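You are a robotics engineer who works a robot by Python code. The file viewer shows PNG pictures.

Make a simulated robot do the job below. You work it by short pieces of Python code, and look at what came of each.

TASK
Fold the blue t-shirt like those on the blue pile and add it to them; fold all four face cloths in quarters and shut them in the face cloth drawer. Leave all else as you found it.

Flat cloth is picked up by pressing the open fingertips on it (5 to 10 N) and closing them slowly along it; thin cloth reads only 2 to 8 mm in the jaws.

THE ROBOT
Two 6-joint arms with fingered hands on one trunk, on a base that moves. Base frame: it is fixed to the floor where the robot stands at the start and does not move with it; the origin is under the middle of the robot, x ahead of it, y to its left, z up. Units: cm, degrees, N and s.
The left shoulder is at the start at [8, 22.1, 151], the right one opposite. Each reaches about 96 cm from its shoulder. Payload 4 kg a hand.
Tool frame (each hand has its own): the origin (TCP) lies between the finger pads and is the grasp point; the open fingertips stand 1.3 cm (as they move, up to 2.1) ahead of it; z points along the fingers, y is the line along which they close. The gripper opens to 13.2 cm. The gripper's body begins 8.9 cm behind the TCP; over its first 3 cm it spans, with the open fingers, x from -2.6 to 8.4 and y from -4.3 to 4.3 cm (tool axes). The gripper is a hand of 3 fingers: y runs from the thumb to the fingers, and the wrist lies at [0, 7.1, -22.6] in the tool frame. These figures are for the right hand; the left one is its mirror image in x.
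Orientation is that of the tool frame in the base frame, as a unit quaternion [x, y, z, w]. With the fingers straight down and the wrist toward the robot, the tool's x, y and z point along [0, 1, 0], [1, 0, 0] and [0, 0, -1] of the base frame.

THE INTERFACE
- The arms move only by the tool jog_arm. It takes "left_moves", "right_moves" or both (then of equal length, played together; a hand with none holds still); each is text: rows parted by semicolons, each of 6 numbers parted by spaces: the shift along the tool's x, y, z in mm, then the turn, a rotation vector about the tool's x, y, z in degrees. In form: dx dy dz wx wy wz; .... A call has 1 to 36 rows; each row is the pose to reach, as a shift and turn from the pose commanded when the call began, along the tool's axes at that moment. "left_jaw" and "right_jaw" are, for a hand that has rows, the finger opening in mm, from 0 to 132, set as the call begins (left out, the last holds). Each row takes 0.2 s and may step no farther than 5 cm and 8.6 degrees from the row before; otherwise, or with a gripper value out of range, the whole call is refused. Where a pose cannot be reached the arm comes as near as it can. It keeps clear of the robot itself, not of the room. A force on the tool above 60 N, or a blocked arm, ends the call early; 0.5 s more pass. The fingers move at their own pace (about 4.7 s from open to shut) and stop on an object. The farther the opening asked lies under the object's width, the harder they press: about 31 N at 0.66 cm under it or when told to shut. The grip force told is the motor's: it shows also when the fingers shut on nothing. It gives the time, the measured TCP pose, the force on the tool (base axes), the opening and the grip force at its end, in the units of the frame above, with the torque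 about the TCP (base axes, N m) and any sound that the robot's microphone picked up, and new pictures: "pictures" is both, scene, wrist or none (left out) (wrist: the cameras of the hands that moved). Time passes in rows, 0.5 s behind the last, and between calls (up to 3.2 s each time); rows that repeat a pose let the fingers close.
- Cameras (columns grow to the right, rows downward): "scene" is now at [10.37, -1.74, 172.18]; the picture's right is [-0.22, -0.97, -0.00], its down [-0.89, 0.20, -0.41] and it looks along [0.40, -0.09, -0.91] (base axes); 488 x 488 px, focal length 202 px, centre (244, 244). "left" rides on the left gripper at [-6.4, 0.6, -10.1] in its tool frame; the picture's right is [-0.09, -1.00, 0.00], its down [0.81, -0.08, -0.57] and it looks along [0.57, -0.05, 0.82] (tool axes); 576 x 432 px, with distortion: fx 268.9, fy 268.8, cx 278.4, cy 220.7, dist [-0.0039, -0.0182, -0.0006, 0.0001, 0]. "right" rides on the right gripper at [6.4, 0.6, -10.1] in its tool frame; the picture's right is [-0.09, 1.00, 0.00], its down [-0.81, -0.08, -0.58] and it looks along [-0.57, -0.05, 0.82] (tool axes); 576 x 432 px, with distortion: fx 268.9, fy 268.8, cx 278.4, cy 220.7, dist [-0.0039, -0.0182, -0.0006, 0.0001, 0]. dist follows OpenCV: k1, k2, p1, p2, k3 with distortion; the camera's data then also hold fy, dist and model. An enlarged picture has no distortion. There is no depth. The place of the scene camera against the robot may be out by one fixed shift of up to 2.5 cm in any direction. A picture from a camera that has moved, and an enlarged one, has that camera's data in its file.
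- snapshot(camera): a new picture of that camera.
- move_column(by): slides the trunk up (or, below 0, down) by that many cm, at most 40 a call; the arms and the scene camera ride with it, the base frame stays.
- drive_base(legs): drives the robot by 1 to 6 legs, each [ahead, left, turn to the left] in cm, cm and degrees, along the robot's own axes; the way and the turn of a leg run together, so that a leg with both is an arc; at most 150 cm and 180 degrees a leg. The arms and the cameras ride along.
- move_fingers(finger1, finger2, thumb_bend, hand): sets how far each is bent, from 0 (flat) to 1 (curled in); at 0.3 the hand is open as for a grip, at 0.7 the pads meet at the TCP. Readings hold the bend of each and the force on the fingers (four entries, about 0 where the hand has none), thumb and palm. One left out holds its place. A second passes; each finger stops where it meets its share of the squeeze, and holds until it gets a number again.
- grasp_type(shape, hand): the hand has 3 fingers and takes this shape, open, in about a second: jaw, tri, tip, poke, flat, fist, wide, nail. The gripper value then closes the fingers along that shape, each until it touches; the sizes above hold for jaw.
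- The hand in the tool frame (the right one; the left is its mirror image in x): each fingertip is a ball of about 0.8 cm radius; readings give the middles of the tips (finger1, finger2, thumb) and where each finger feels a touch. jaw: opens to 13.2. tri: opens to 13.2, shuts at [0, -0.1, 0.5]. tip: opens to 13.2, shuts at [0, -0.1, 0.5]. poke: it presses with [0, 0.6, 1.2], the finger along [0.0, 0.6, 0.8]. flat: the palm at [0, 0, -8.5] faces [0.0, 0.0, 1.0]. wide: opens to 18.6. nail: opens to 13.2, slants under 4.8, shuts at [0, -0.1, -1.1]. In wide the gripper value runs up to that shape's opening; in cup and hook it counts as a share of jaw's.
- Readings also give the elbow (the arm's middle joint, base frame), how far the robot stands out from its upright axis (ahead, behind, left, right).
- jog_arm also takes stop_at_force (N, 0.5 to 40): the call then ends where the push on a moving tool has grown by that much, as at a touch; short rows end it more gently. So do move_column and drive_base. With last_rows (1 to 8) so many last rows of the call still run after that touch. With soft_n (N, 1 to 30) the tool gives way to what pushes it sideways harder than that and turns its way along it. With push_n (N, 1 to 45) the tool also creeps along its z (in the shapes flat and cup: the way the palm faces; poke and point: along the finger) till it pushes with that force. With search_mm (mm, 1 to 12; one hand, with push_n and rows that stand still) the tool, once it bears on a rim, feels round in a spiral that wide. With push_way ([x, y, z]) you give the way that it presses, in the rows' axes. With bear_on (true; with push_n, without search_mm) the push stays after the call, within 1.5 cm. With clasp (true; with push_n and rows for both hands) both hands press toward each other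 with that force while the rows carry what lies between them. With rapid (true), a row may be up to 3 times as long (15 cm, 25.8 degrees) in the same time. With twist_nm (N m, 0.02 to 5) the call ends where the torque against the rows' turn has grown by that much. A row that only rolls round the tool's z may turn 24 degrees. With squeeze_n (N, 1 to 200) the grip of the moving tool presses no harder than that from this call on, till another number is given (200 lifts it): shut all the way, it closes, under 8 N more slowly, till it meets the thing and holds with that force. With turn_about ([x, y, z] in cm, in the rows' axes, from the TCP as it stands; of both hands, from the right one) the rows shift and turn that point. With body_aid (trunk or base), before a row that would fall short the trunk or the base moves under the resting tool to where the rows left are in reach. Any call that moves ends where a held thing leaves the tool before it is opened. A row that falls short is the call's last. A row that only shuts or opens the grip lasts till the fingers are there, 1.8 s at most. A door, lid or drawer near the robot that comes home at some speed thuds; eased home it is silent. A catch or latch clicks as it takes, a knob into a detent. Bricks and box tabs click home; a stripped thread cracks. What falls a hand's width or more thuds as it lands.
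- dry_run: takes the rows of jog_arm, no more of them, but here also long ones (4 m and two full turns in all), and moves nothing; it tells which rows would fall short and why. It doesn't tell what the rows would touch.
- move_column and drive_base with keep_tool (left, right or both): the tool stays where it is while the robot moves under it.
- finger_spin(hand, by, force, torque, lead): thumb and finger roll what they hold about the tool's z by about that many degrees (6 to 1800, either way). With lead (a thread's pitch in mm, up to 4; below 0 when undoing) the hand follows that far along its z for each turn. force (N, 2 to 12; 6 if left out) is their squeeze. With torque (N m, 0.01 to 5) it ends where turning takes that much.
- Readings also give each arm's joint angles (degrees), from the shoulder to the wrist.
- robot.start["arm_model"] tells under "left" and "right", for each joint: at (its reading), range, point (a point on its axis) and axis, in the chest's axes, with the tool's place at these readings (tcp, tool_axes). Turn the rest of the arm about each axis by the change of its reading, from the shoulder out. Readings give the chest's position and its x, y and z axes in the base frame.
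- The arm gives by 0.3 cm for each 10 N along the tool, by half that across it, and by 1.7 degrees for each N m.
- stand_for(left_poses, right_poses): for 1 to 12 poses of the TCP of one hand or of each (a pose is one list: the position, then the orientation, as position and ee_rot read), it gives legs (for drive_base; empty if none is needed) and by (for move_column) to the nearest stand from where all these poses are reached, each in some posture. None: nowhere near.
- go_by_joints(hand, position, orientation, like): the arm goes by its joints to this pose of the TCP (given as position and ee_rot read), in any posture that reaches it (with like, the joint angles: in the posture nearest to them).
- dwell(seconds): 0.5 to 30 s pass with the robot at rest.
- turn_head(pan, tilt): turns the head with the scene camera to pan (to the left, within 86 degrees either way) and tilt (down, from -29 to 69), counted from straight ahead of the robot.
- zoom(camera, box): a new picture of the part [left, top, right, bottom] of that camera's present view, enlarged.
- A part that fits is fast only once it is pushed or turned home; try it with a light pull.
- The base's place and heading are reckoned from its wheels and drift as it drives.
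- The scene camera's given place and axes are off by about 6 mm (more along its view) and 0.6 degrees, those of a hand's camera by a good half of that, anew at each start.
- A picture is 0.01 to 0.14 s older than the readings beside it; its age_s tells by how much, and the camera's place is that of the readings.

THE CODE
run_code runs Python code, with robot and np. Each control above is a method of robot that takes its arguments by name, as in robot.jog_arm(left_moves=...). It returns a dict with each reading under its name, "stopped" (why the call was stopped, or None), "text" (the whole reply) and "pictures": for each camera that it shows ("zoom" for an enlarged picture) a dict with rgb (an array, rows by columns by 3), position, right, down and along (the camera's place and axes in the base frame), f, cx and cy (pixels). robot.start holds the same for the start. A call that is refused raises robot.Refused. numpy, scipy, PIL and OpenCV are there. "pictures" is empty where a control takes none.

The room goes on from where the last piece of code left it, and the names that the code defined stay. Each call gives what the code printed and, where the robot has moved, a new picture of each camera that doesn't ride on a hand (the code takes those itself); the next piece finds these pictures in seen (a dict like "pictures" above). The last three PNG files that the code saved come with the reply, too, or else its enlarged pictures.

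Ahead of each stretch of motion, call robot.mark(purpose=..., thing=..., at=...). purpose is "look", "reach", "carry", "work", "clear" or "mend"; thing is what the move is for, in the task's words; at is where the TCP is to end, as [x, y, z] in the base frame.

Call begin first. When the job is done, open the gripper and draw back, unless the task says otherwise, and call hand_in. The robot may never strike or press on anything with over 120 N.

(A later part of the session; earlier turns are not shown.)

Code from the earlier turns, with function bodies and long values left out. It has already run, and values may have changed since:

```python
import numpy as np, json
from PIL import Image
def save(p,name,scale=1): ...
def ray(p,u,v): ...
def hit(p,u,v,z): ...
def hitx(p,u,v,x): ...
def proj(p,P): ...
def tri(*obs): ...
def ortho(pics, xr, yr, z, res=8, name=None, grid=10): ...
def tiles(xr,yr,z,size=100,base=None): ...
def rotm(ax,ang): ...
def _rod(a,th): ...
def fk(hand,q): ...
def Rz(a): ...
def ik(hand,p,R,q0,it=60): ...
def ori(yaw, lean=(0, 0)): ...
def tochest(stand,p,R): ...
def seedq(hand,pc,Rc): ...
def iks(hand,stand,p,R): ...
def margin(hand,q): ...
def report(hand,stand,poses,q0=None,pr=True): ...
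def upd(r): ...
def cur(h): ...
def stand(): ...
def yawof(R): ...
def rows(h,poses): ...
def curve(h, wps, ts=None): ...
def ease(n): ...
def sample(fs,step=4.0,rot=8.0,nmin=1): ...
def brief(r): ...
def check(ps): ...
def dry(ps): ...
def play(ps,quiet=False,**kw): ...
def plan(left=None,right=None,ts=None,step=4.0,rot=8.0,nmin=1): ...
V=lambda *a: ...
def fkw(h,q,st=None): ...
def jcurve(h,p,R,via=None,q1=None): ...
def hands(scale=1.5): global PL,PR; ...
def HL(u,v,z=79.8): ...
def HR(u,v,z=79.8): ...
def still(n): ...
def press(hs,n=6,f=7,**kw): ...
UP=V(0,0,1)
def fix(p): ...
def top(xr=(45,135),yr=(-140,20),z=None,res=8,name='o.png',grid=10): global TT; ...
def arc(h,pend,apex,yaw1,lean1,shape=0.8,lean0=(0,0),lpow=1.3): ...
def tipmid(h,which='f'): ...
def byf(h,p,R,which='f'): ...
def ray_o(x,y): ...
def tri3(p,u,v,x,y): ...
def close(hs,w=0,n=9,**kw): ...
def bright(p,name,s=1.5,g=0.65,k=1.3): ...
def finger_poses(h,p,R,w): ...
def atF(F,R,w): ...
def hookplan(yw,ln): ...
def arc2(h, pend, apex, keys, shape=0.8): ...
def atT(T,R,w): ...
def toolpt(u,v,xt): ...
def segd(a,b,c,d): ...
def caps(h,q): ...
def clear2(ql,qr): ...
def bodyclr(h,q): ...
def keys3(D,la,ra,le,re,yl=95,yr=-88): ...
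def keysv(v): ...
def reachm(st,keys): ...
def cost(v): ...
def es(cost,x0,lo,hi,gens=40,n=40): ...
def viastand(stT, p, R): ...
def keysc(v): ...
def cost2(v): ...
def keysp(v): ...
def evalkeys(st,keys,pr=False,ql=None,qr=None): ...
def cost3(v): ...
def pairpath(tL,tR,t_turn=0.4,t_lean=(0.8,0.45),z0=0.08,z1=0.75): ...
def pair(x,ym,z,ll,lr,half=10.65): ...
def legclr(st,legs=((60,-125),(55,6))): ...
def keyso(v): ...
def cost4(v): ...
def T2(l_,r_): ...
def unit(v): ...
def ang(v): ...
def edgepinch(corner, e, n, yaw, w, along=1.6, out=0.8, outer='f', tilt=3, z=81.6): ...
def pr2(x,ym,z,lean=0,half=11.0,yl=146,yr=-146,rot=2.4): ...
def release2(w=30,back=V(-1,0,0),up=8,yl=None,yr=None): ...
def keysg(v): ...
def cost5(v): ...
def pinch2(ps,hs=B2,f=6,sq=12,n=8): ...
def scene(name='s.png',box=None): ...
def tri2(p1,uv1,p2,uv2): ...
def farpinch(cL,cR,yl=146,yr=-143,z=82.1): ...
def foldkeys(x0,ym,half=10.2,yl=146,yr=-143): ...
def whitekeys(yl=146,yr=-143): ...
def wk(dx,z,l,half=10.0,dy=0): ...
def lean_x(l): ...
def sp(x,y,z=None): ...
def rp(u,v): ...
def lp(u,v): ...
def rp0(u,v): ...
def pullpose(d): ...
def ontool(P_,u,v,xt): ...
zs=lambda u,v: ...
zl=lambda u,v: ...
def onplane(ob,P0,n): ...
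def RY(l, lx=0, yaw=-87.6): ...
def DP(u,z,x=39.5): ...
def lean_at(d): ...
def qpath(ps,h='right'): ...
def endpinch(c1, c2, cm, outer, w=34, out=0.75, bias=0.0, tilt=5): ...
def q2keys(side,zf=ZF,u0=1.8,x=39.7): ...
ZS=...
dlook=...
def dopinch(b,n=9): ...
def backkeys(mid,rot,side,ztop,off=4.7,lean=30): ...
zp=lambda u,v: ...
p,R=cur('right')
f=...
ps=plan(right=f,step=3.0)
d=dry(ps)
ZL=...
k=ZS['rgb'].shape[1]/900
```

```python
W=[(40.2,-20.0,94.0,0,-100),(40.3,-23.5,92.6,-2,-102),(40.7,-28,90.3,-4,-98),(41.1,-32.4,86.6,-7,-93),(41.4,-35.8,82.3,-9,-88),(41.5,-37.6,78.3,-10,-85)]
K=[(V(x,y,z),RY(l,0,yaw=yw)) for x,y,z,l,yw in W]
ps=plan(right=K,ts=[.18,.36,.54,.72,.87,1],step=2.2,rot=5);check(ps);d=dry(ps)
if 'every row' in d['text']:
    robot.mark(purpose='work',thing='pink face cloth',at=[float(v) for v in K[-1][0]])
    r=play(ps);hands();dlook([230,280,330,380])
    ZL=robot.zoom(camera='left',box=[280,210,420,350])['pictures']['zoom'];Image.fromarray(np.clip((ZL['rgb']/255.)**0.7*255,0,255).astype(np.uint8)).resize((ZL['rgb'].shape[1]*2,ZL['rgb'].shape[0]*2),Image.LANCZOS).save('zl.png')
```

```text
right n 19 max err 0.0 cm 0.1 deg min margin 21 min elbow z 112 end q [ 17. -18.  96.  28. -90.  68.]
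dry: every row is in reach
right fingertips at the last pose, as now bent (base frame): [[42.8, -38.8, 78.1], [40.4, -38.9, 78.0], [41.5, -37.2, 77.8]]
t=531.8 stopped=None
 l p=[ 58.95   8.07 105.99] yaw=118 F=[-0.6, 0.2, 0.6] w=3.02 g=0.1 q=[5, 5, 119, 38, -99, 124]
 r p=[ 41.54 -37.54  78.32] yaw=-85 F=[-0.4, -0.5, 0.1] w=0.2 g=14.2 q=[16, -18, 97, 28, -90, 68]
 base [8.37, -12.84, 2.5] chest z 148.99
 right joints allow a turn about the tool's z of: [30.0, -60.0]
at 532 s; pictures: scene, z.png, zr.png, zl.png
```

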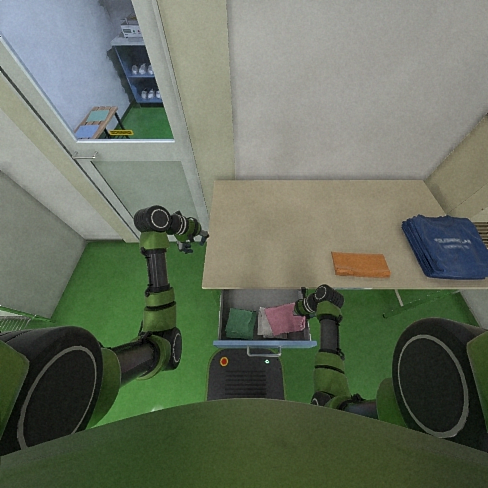

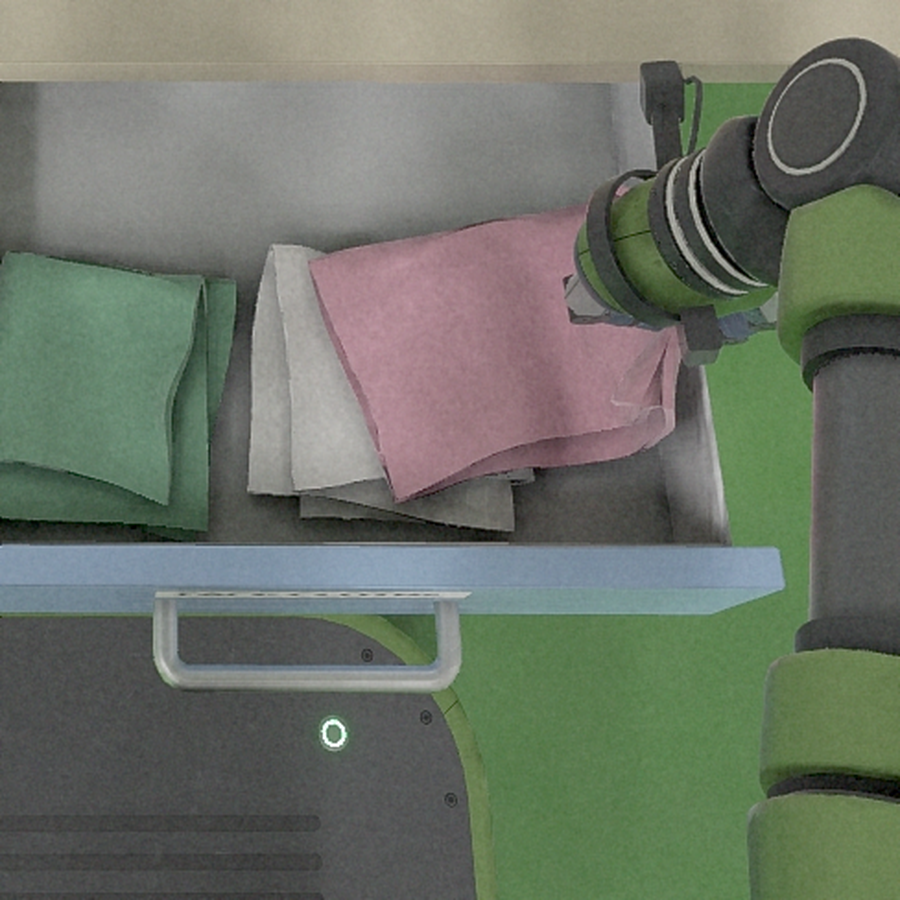

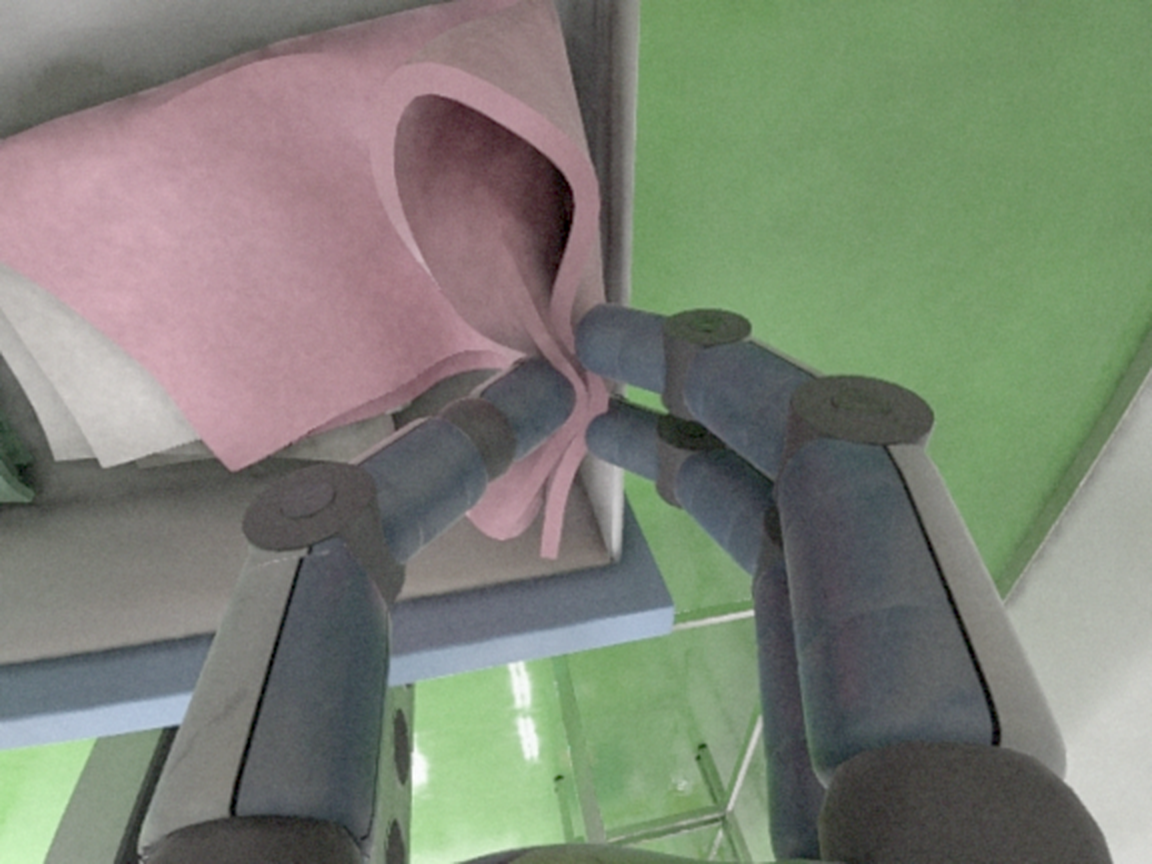

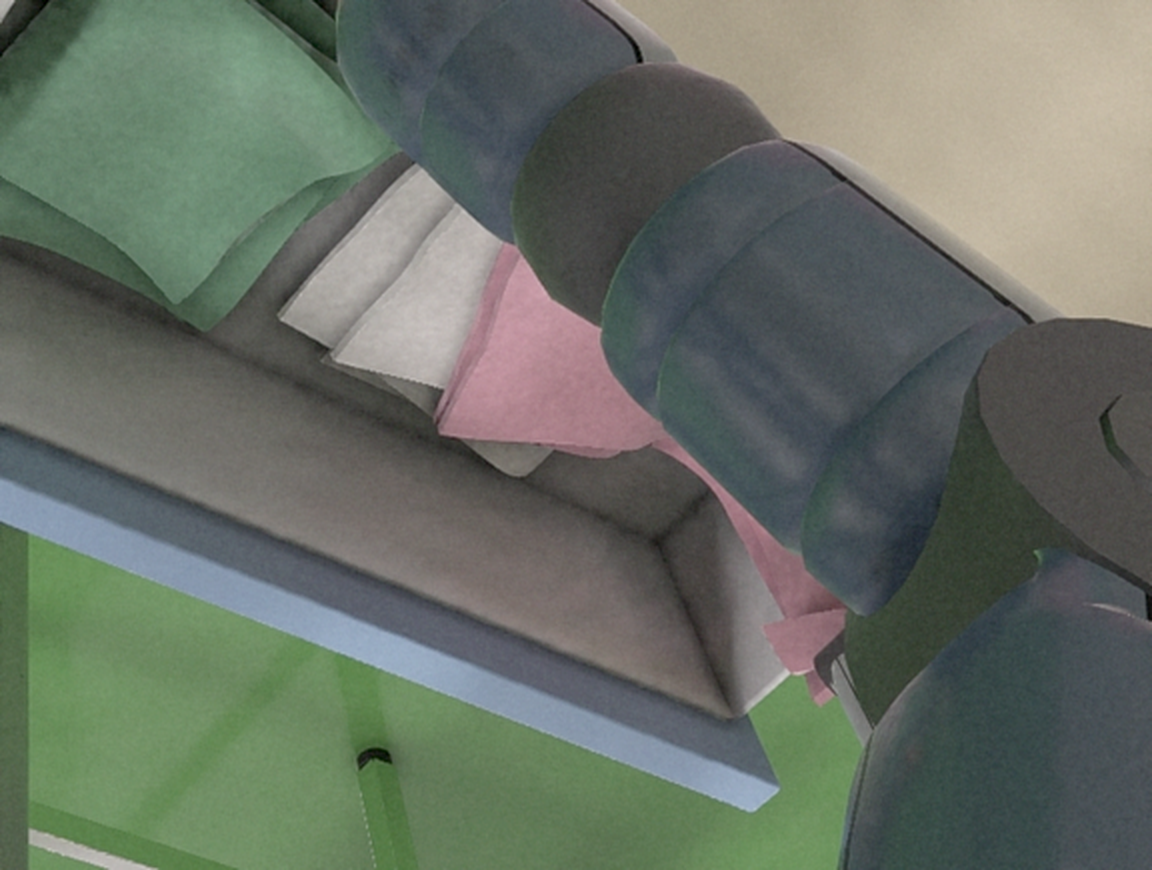

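```python
k=ZS['rgb'].shape[1]/900
N,e_=tri((ZS,396*k,501*k),(ZL,440/2,433/2),(PR,235/2,470/2));print(N,e_)
Fa=hit(ZS,311*k,262*k,N[2]+0.3);print(Fa,hit(ZS,500*k,220*k,N[2]+.5),hit(ZS,560*k,467*k,N[2]))
e=unit((Fa-N)*V(1,1,0));rot=np.degrees(np.arctan2(e[1],e[0]));print(rot,np.linalg.norm((Fa-N)[:2]))
mid=N+e*5.2
def backkeys(mid,rot,side,ztop,off=4.7,lean=30):
    ax=Rz(rot)@V(0,side,0)
    W=[(12.3,11.2,9),(4.0+off*0.9,7.9,20),(off,3.0,lean)]
    return [(V(mid[0],mid[1],ztop+z)+ax*u,ori(-90+rot*0.8,(ax*l)[:2])) for u,z,l in W]
K=backkeys(mid,rot*0.85,-1,N[2]+0.2,off=2.9)
print([np.round(k_[0],1) for k_ in K],[np.round(k_[1][:,2],2) for k_ in K],[np.round(k_[0]+k_[1]@V(9.6,0.6,-10),1) for k_ in K])
ps=plan(right=K,step=2.0,rot=5);check(ps);d=dry(ps)
```

```text
[ 33.67 -25.76  68.11] [0.44, 0.15, 0.48]
[ 45.49 -21.82  68.41] [ 48.22 -32.46  68.61] [ 35.49 -34.87  68.11]
18.447448967029548 12.464474523220426
[array([ 41.9, -36. ,  79.5]), array([ 40.4, -30.5,  76.2]), array([ 39.4, -26.9,  71.3])] [array([ 0.04, -0.15, -0.99]), array([ 0.09, -0.33, -0.94]), array([ 0.14, -0.48, -0.87])] [array([ 51. , -32.9,  89.6]), array([ 48.9, -25.6,  86. ]), array([ 47.5, -20.5,  80.5])]
right n 12 max err 0.0 cm 0.1 deg min margin 22 min elbow z 112 end q [-30. -15.  81.  10. -61. 105.]
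dry: every row is in reach
right fingertips at the last pose, as now bent (base frame): [[40.8, -27.9, 71.6], [38.4, -28.4, 71.4], [39.3, -26.7, 70.7]]
at 532 s; pictures: scene
```

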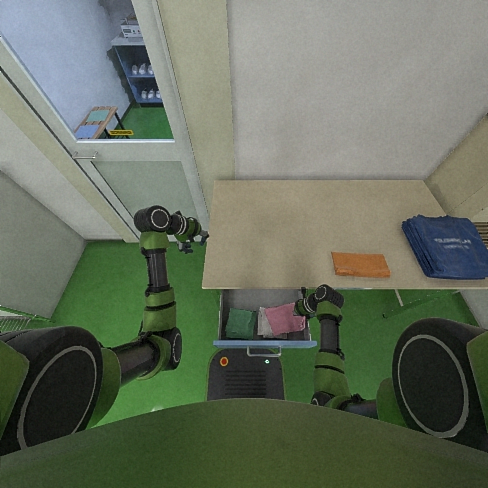

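```python
K[0]=(K[0][0]+V(-0.4,1.0,-1.0),K[0][1]);K[1]=(K[1][0]-UP*0.7,K[1][1]);K[2]=(K[2][0]-UP*0.3,K[2][1])
ps=plan(right=K,step=2.0,rot=5);d=dry(ps)
if 'every row' in d['text']:
    robot.mark(purpose='work',thing='pink face cloth',at=[float(v) for v in K[-1][0]])
    r=play(ps);hands();dlook([230,280,330,380])
```

```text
dry: every row is in reach
right fingertips at the last pose, as now bent (base frame): [[40.8, -27.9, 71.3], [38.4, -28.4, 71.1], [39.3, -26.7, 70.4]]
t=535.5 stopped=None
 l p=[ 58.94   8.09 105.99] yaw=118 F=[-0.4, 0.0, 0.5] w=3.02 g=0.1 q=[5, 5, 119, 38, -99, 124]
 r p=[ 39.34 -26.94  71.01] yaw=-78 F=[0.1, -0.7, -0.5] w=0.17 g=14.5 q=[-30, -15, 81, 11, -61, 104]
 base [8.37, -12.84, 2.5] chest z 148.99
 right joints allow a turn about the tool's z of: [40.0, -300.0]
at 535 s; pictures: scene, hands.png, z.png, zr.png
```

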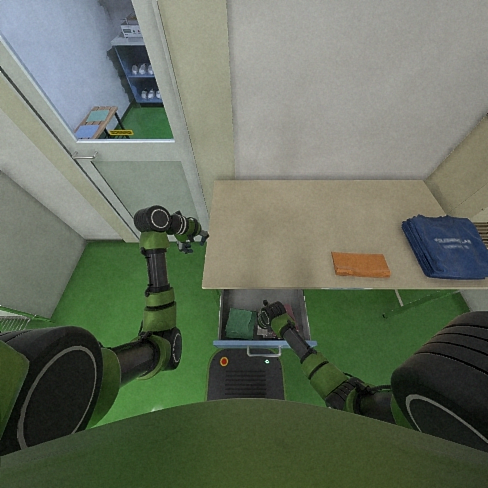

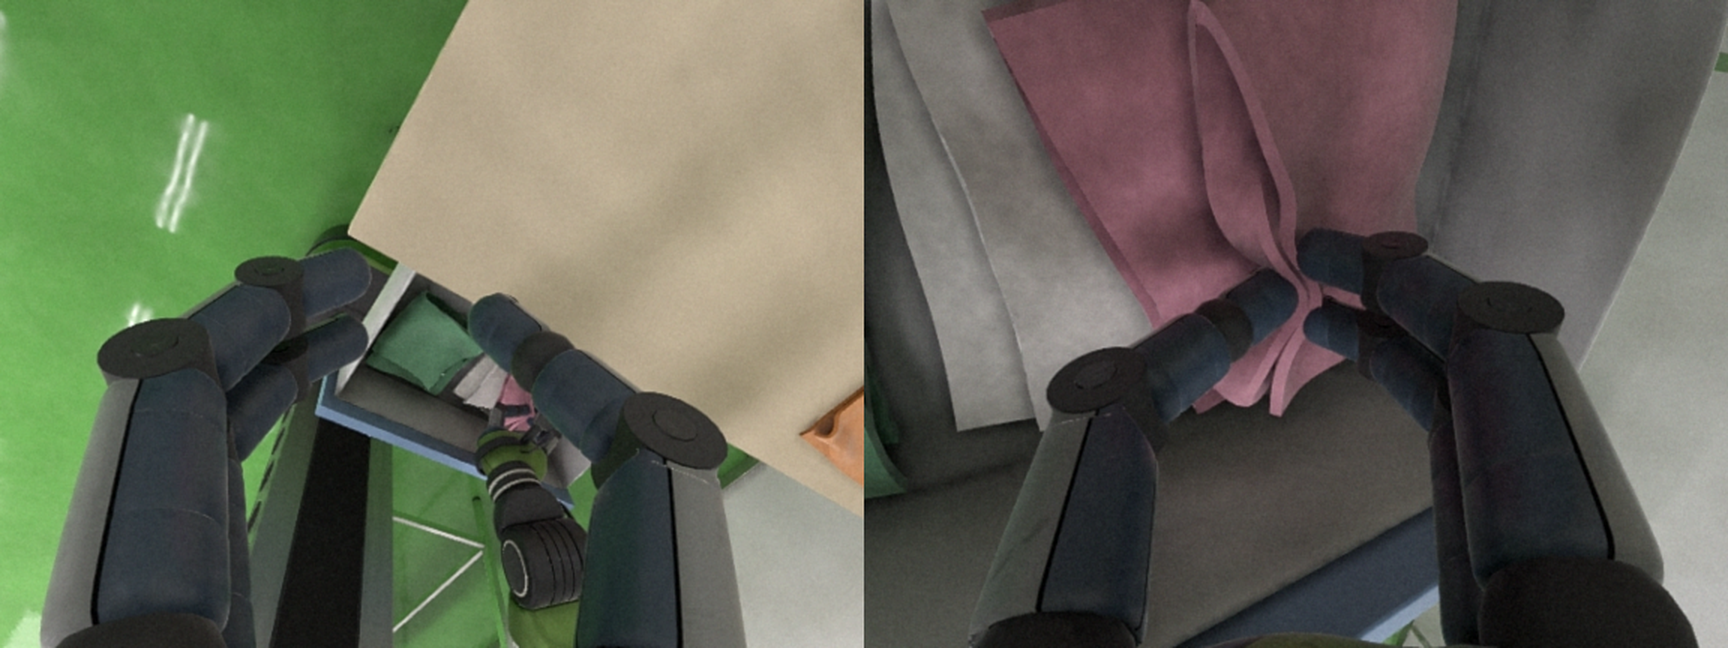

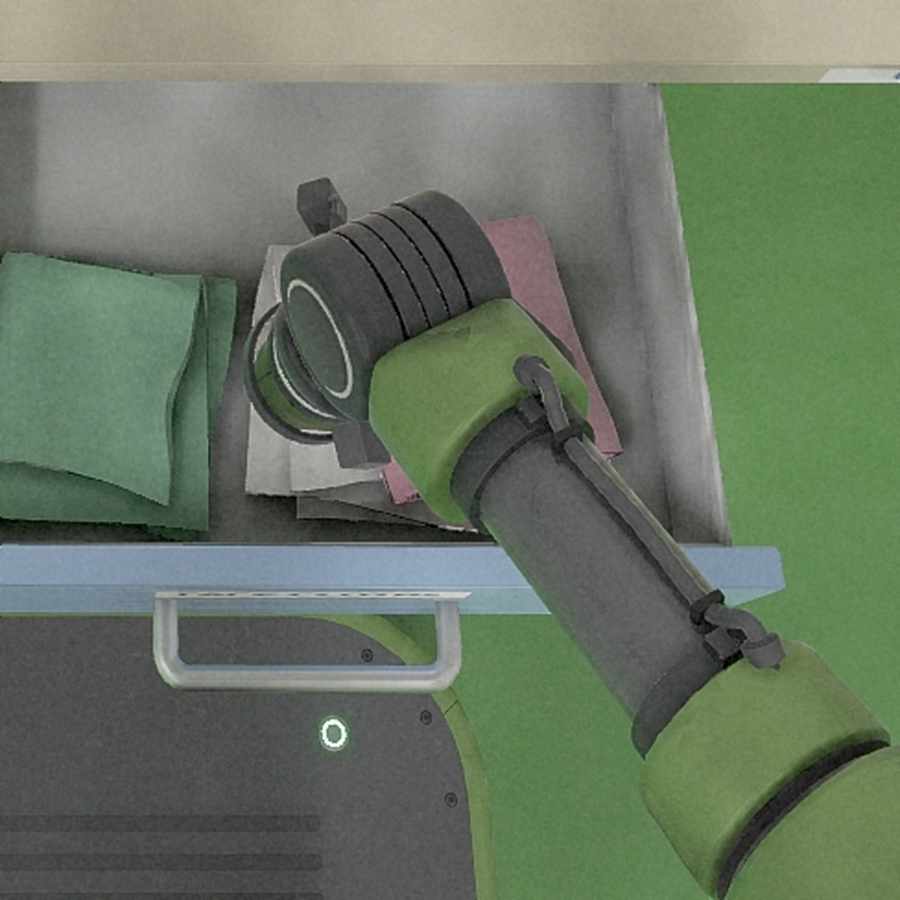

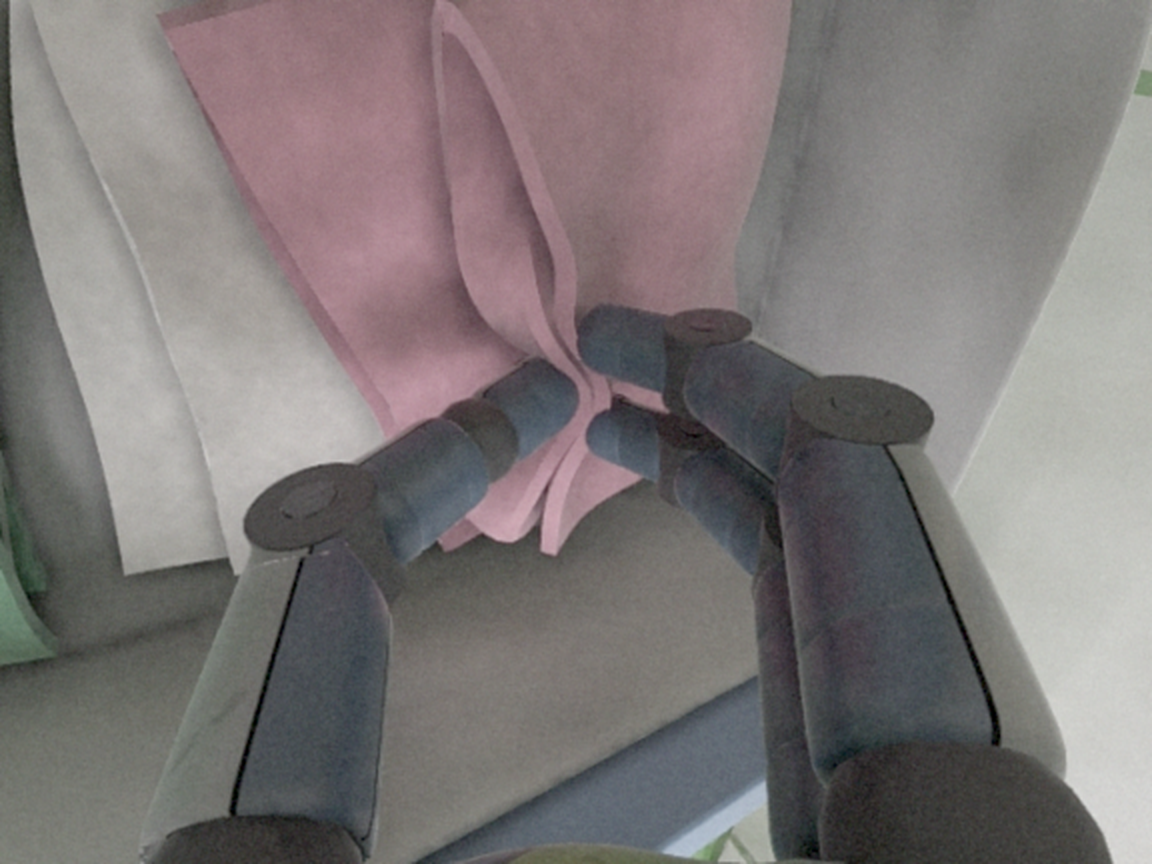

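```python
p,R=cur('right');ax=Rz(16)@V(0,1,0)
f=[(p+ax*.3+UP*.4,R),(p+ax*1.8+UP*2.0,R),(p+ax*2.8+UP*8,RY(-15,0,yaw=-82)),(V(44,-30,88),RY(0,10))]
ps=plan(right=f,ts=[.27,.47,.72,1],nmin=14);check(ps);d=dry(ps)
if 'every row' in d['text']:
    robot.mark(purpose='clear',thing='pink face cloth',at=[44,-30,88])
    r=play(ps,right_jaw=34);hands();dlook([220,275,330,385])
    scene(box=[322,230,402,310])
```

```text
right n 14 max err 0.0 cm 0.1 deg min margin 26 min elbow z 112 end q [  9. -24. 115.  41. -89.  78.]
dry: every row is in reach
right fingertips at the last pose, as now bent (base frame): [[45.3, -31.1, 87.8], [42.9, -31.1, 87.3], [44.0, -29.6, 87.7]]
t=539.5 stopped=None
 l p=[ 58.93   8.08 106.  ] yaw=118 F=[-0.2, 0.1, 1.0] w=3.02 g=0.0 q=[5, 5, 119, 38, -99, 124]
 r p=[ 43.99 -29.95  88.07] yaw=-87 F=[0.5, -0.2, -0.5] w=3.58 g=0.0 q=[9, -24, 116, 41, -89, 78]
 base [8.37, -12.84, 2.5] chest z 148.99
 right joints allow a turn about the tool's z of: [70.0, -40.0]
at 539 s; pictures: scene, z.png, zr.png, s.png
```

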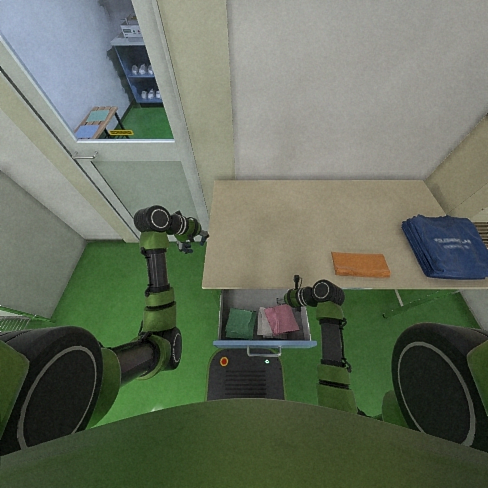

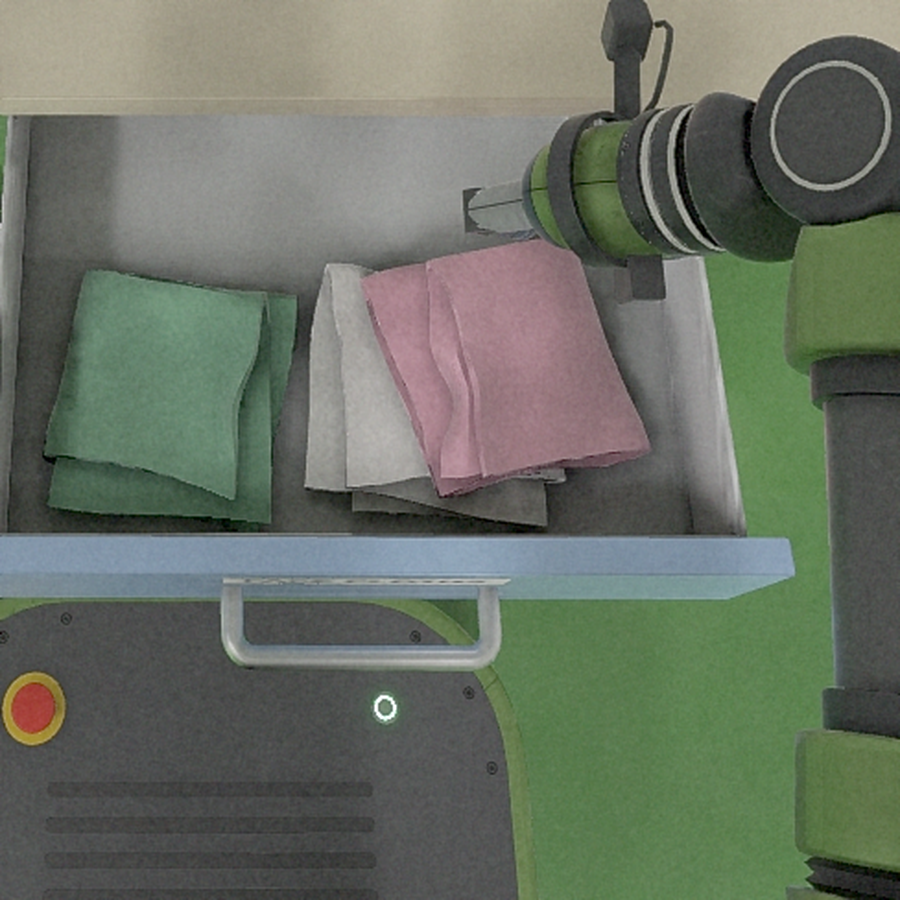

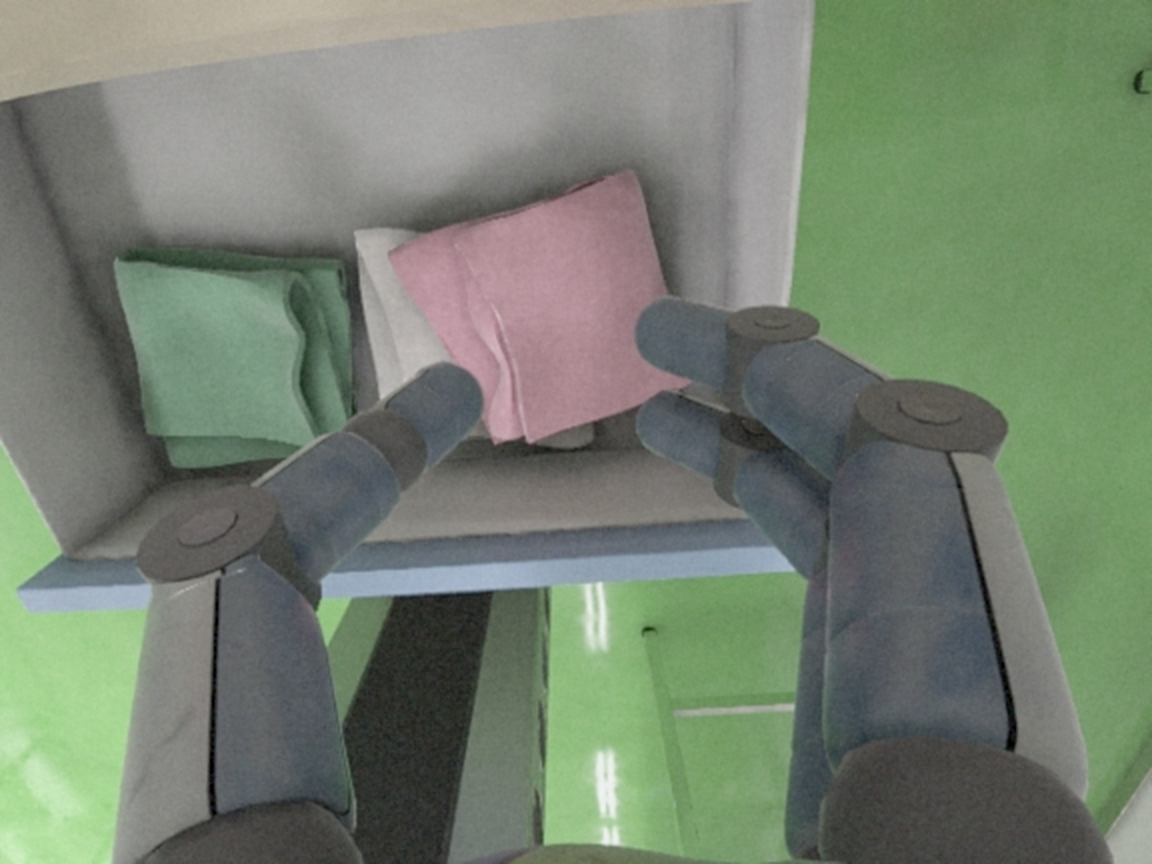

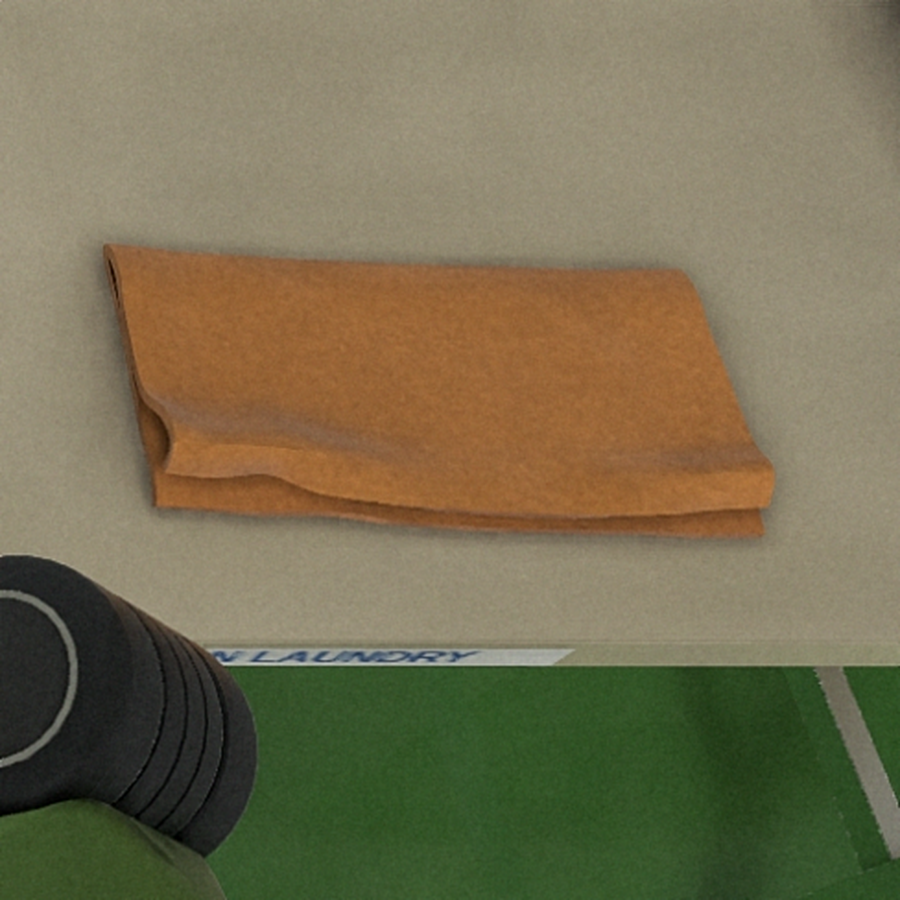

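```python
hov=(V(66.3,-57.0,93.5),RY(-4,4,yaw=-90))
ps=plan(right=[(V(54,-42,93),RY(-2,12)),hov],step=3.6);check(ps);d=dry(ps)
if 'every row' in d['text']:
    robot.mark(purpose='reach',thing='orange face cloth',at=[66.7,-57.3,82])
    r=play(ps,right_jaw=32)
    r=upd(robot.move_column(by=-6));brief(r);hands()
    Zp=fix(robot.zoom(camera='scene',box=[215,280,315,360])['pictures']['zoom'])
    Image.fromarray(np.clip((Zp['rgb']/255.)**0.65*255,0,255).astype(np.uint8)).resize((Zp['rgb'].shape[1]*2,Zp['rgb'].shape[0]*2),Image.LANCZOS).save('z.png')
    ZL=robot.zoom(camera='left',box=[230,190,410,330])['pictures']['zoom'];Image.fromarray(np.clip((ZL['rgb']/255.)**0.7*255,0,255).astype(np.uint8)).resize((ZL['rgb'].shape[1]*2,ZL['rgb'].shape[0]*2),Image.LANCZOS).save('zl.png')
```

```text
right n 12 max err 0.0 cm 0.0 deg min margin 4 min elbow z 111 end q [  33.   27.   68.   34. -109.   65.]
dry: every row is in reach
right fingertips at the last pose, as now bent (base frame): [[67.4, -59.6, 93.3], [65.0, -59.6, 93.2], [66.2, -54.4, 93.0]]
t=542.9 stopped=None
 l p=[ 58.95   8.   106.  ] yaw=118 F=[-0.1, 0.0, 0.6] w=3.02 g=0.0 q=[5, 5, 119, 38, -99, 124]
 r p=[ 66.23 -57.12  93.51] yaw=-90 F=[-0.2, 0.0, -0.3] w=3.15 g=0.1 q=[33, 26, 70, 35, -109, 66]
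 base [8.37, -12.84, 2.5] chest z 148.99
 right joints allow a turn about the tool's z of: [100.0, -10.0]
t=544.3 stopped=None
 l p=[ 58.95   8.01 100.05] yaw=118 F=[-0.3, -0.2, 0.7] w=3.02 g=0.1 q=[5, 5, 119, 38, -99, 124]
 r p=[ 66.19 -57.01  87.6 ] yaw=-90 F=[0.0, 0.1, -0.4] w=3.15 g=0.2 q=[33, 26, 70, 35, -109, 66]
 base [8.37, -12.84, 2.5] chest z 143.06
at 544 s; pictures: scene, hands.png, z.png, zl.png
```

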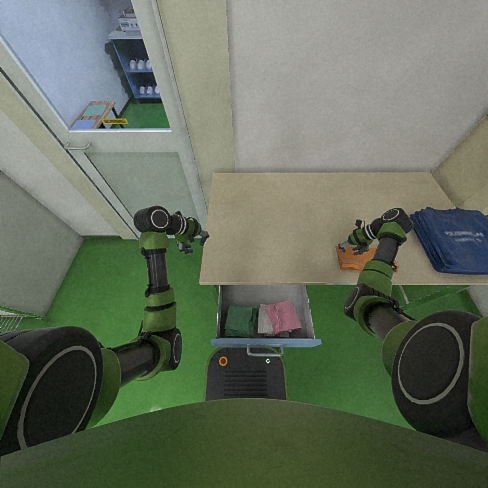

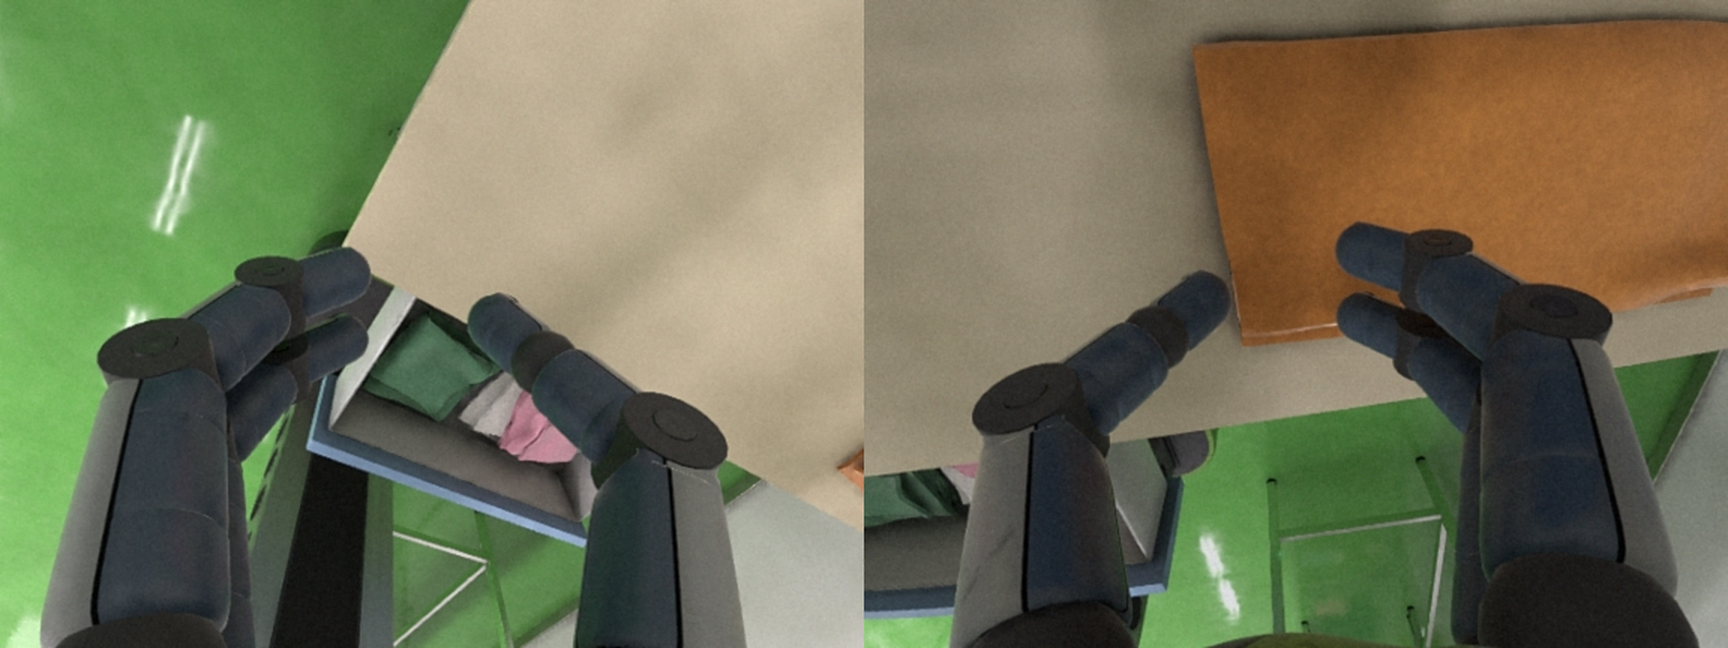

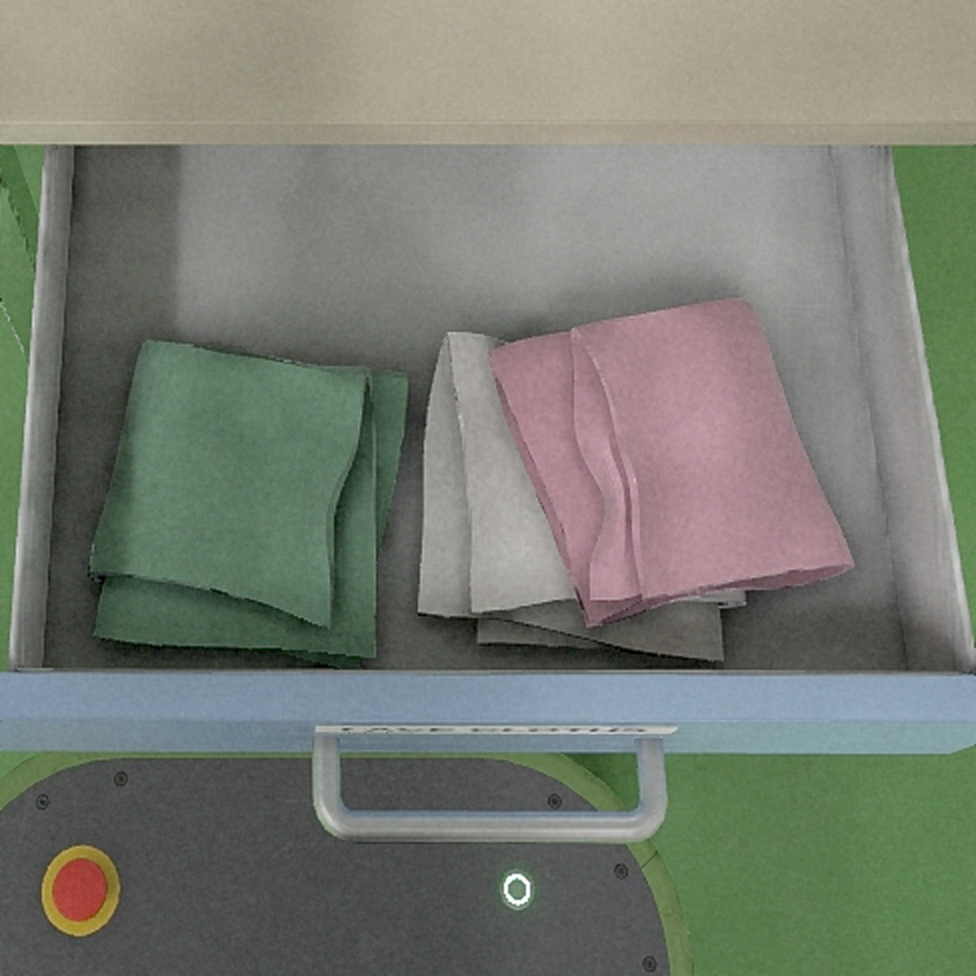

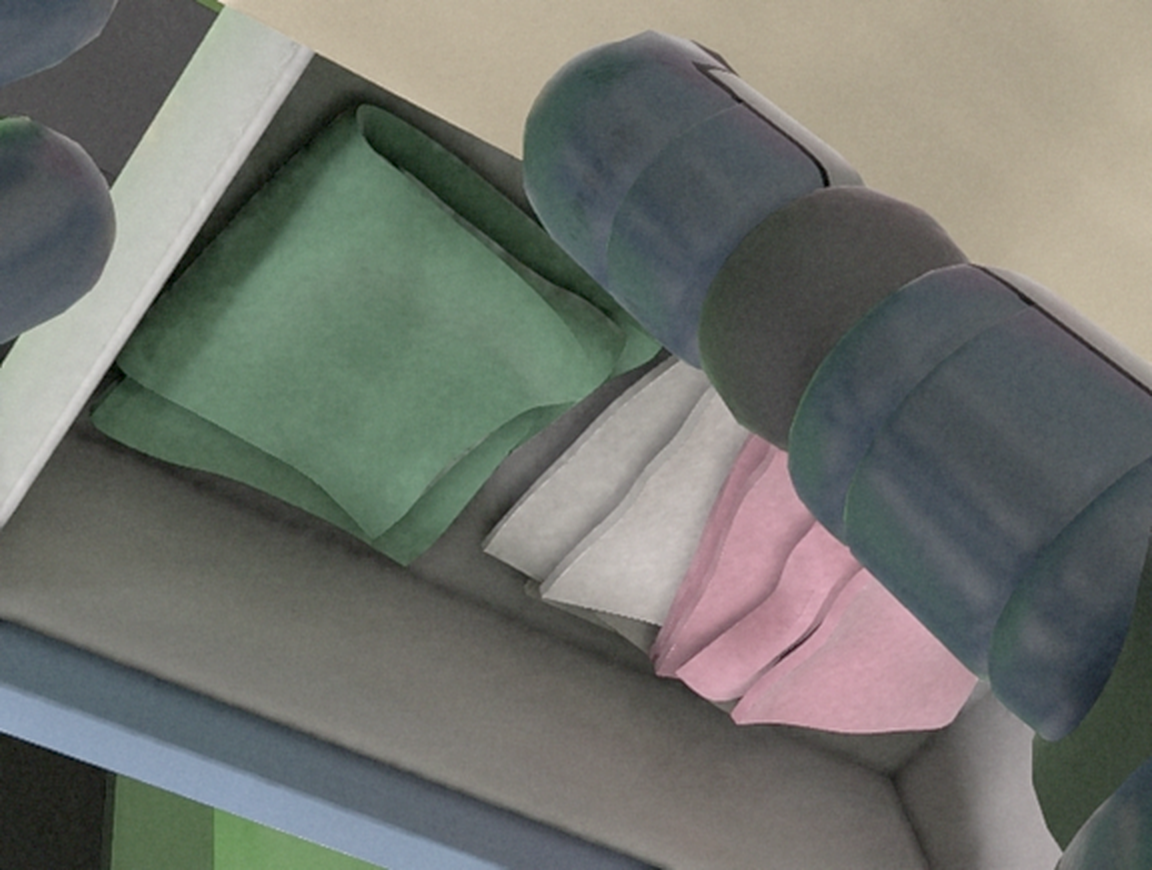

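```python
k=Zp['rgb'].shape[1]/976
print('pink outer corner',tri((Zp,643*k,597*k),(ZL,735/2,718/2)),'fold',tri((Zp,853*k,566*k),(ZL,950/2,727/2)))
print('green outer corner',tri((Zp,329*k,627*k),(ZL,372/2,540/2)),'inner',tri((Zp,375*k,657*k),(ZL,405/2,565/2)),'closed',tri((Zp,146*k,342*k),(ZL,362/2,125/2)),'near fold',tri((Zp,92*k,570*k),(ZL,120/2,360/2)))
c1=HR(1195,46,81.2);c2=HR(1243,344,80.4);cm=HR(1219,200,80.5);print(c1,c2,cm)
b=endpinch(c1,c2,cm,'t',w=31,out=0.7,bias=0.2);print(b[0],yawof(b[1]),finger_poses('right',*b,31))
if abs(b[0][0]-66.7)<1.2 and abs(b[0][1]+57.2)<1.3: dopinch(b)
```

```text
pink outer corner (array([ 34.32, -28.18,  69.81]), [0.14, 0.14]) fold (array([ 36.4 , -38.39,  67.34]), [0.24, 0.24])
green outer corner (array([ 32.81, -13.97,  66.99]), [0.27, 0.27]) inner (array([ 31.76, -16.18,  66.07]), [0.24, 0.24]) closed (array([45.77, -4.62, 66.29]), [0.05, 0.05]) near fold (array([34.86, -2.76, 66.73]), [0.27, 0.27])
[ 73.45 -55.18  81.2 ] [ 60.77 -54.93  80.4 ] [ 68.11 -55.    80.5 ]
[ 67.28 -56.67  82.4 ] -91.12229622268033 [array([ 68.4, -59.1,  82.1]), array([ 66. , -59.1,  82.1]), array([ 67.3, -54.3,  81.8])]
dry: every row is in reach
right fingertips at the last pose, as now bent (base frame): [[68.4, -59.2, 82.1], [66.0, -59.1, 82.1], [67.3, -54.3, 81.7]]
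t=547.2 stopped=None
 l p=[ 58.93   8.05 100.  ] yaw=118 F=[-0.5, -0.4, 0.6] w=3.02 g=0.0 q=[5, 5, 119, 38, -99, 124]
 r p=[ 67.33 -56.78  81.83] yaw=-91 F=[-0.8, 1.1, 5.6] w=3.25 g=0.1 q=[31, 31, 52, 31, -99, 63]
 base [8.37, -12.84, 2.5] chest z 143.06
 right joints allow a turn about the tool's z of: [100.0, -240.0]
t=550.8 stopped=None
 l p=[ 58.93   8.04 100.01] yaw=118 F=[-0.6, -0.3, 0.7] w=3.02 g=0.0 q=[5, 5, 119, 38, -99, 124]
 r p=[ 67.37 -56.86  81.88] yaw=-91 F=[-0.9, -1.1, 7.0] w=0.6 g=14.2 q=[31, 31, 52, 31, -99, 63]
 base [8.37, -12.84, 2.5] chest z 143.06
 right joints allow a turn about the tool's z of: [100.0, -240.0]
[[1.24, 1.33, 0.52], [-1.18, 1.35, 0.53], [0.01, -0.9, 0.27]]
at 551 s; pictures: scene, before.png, hands.png
```

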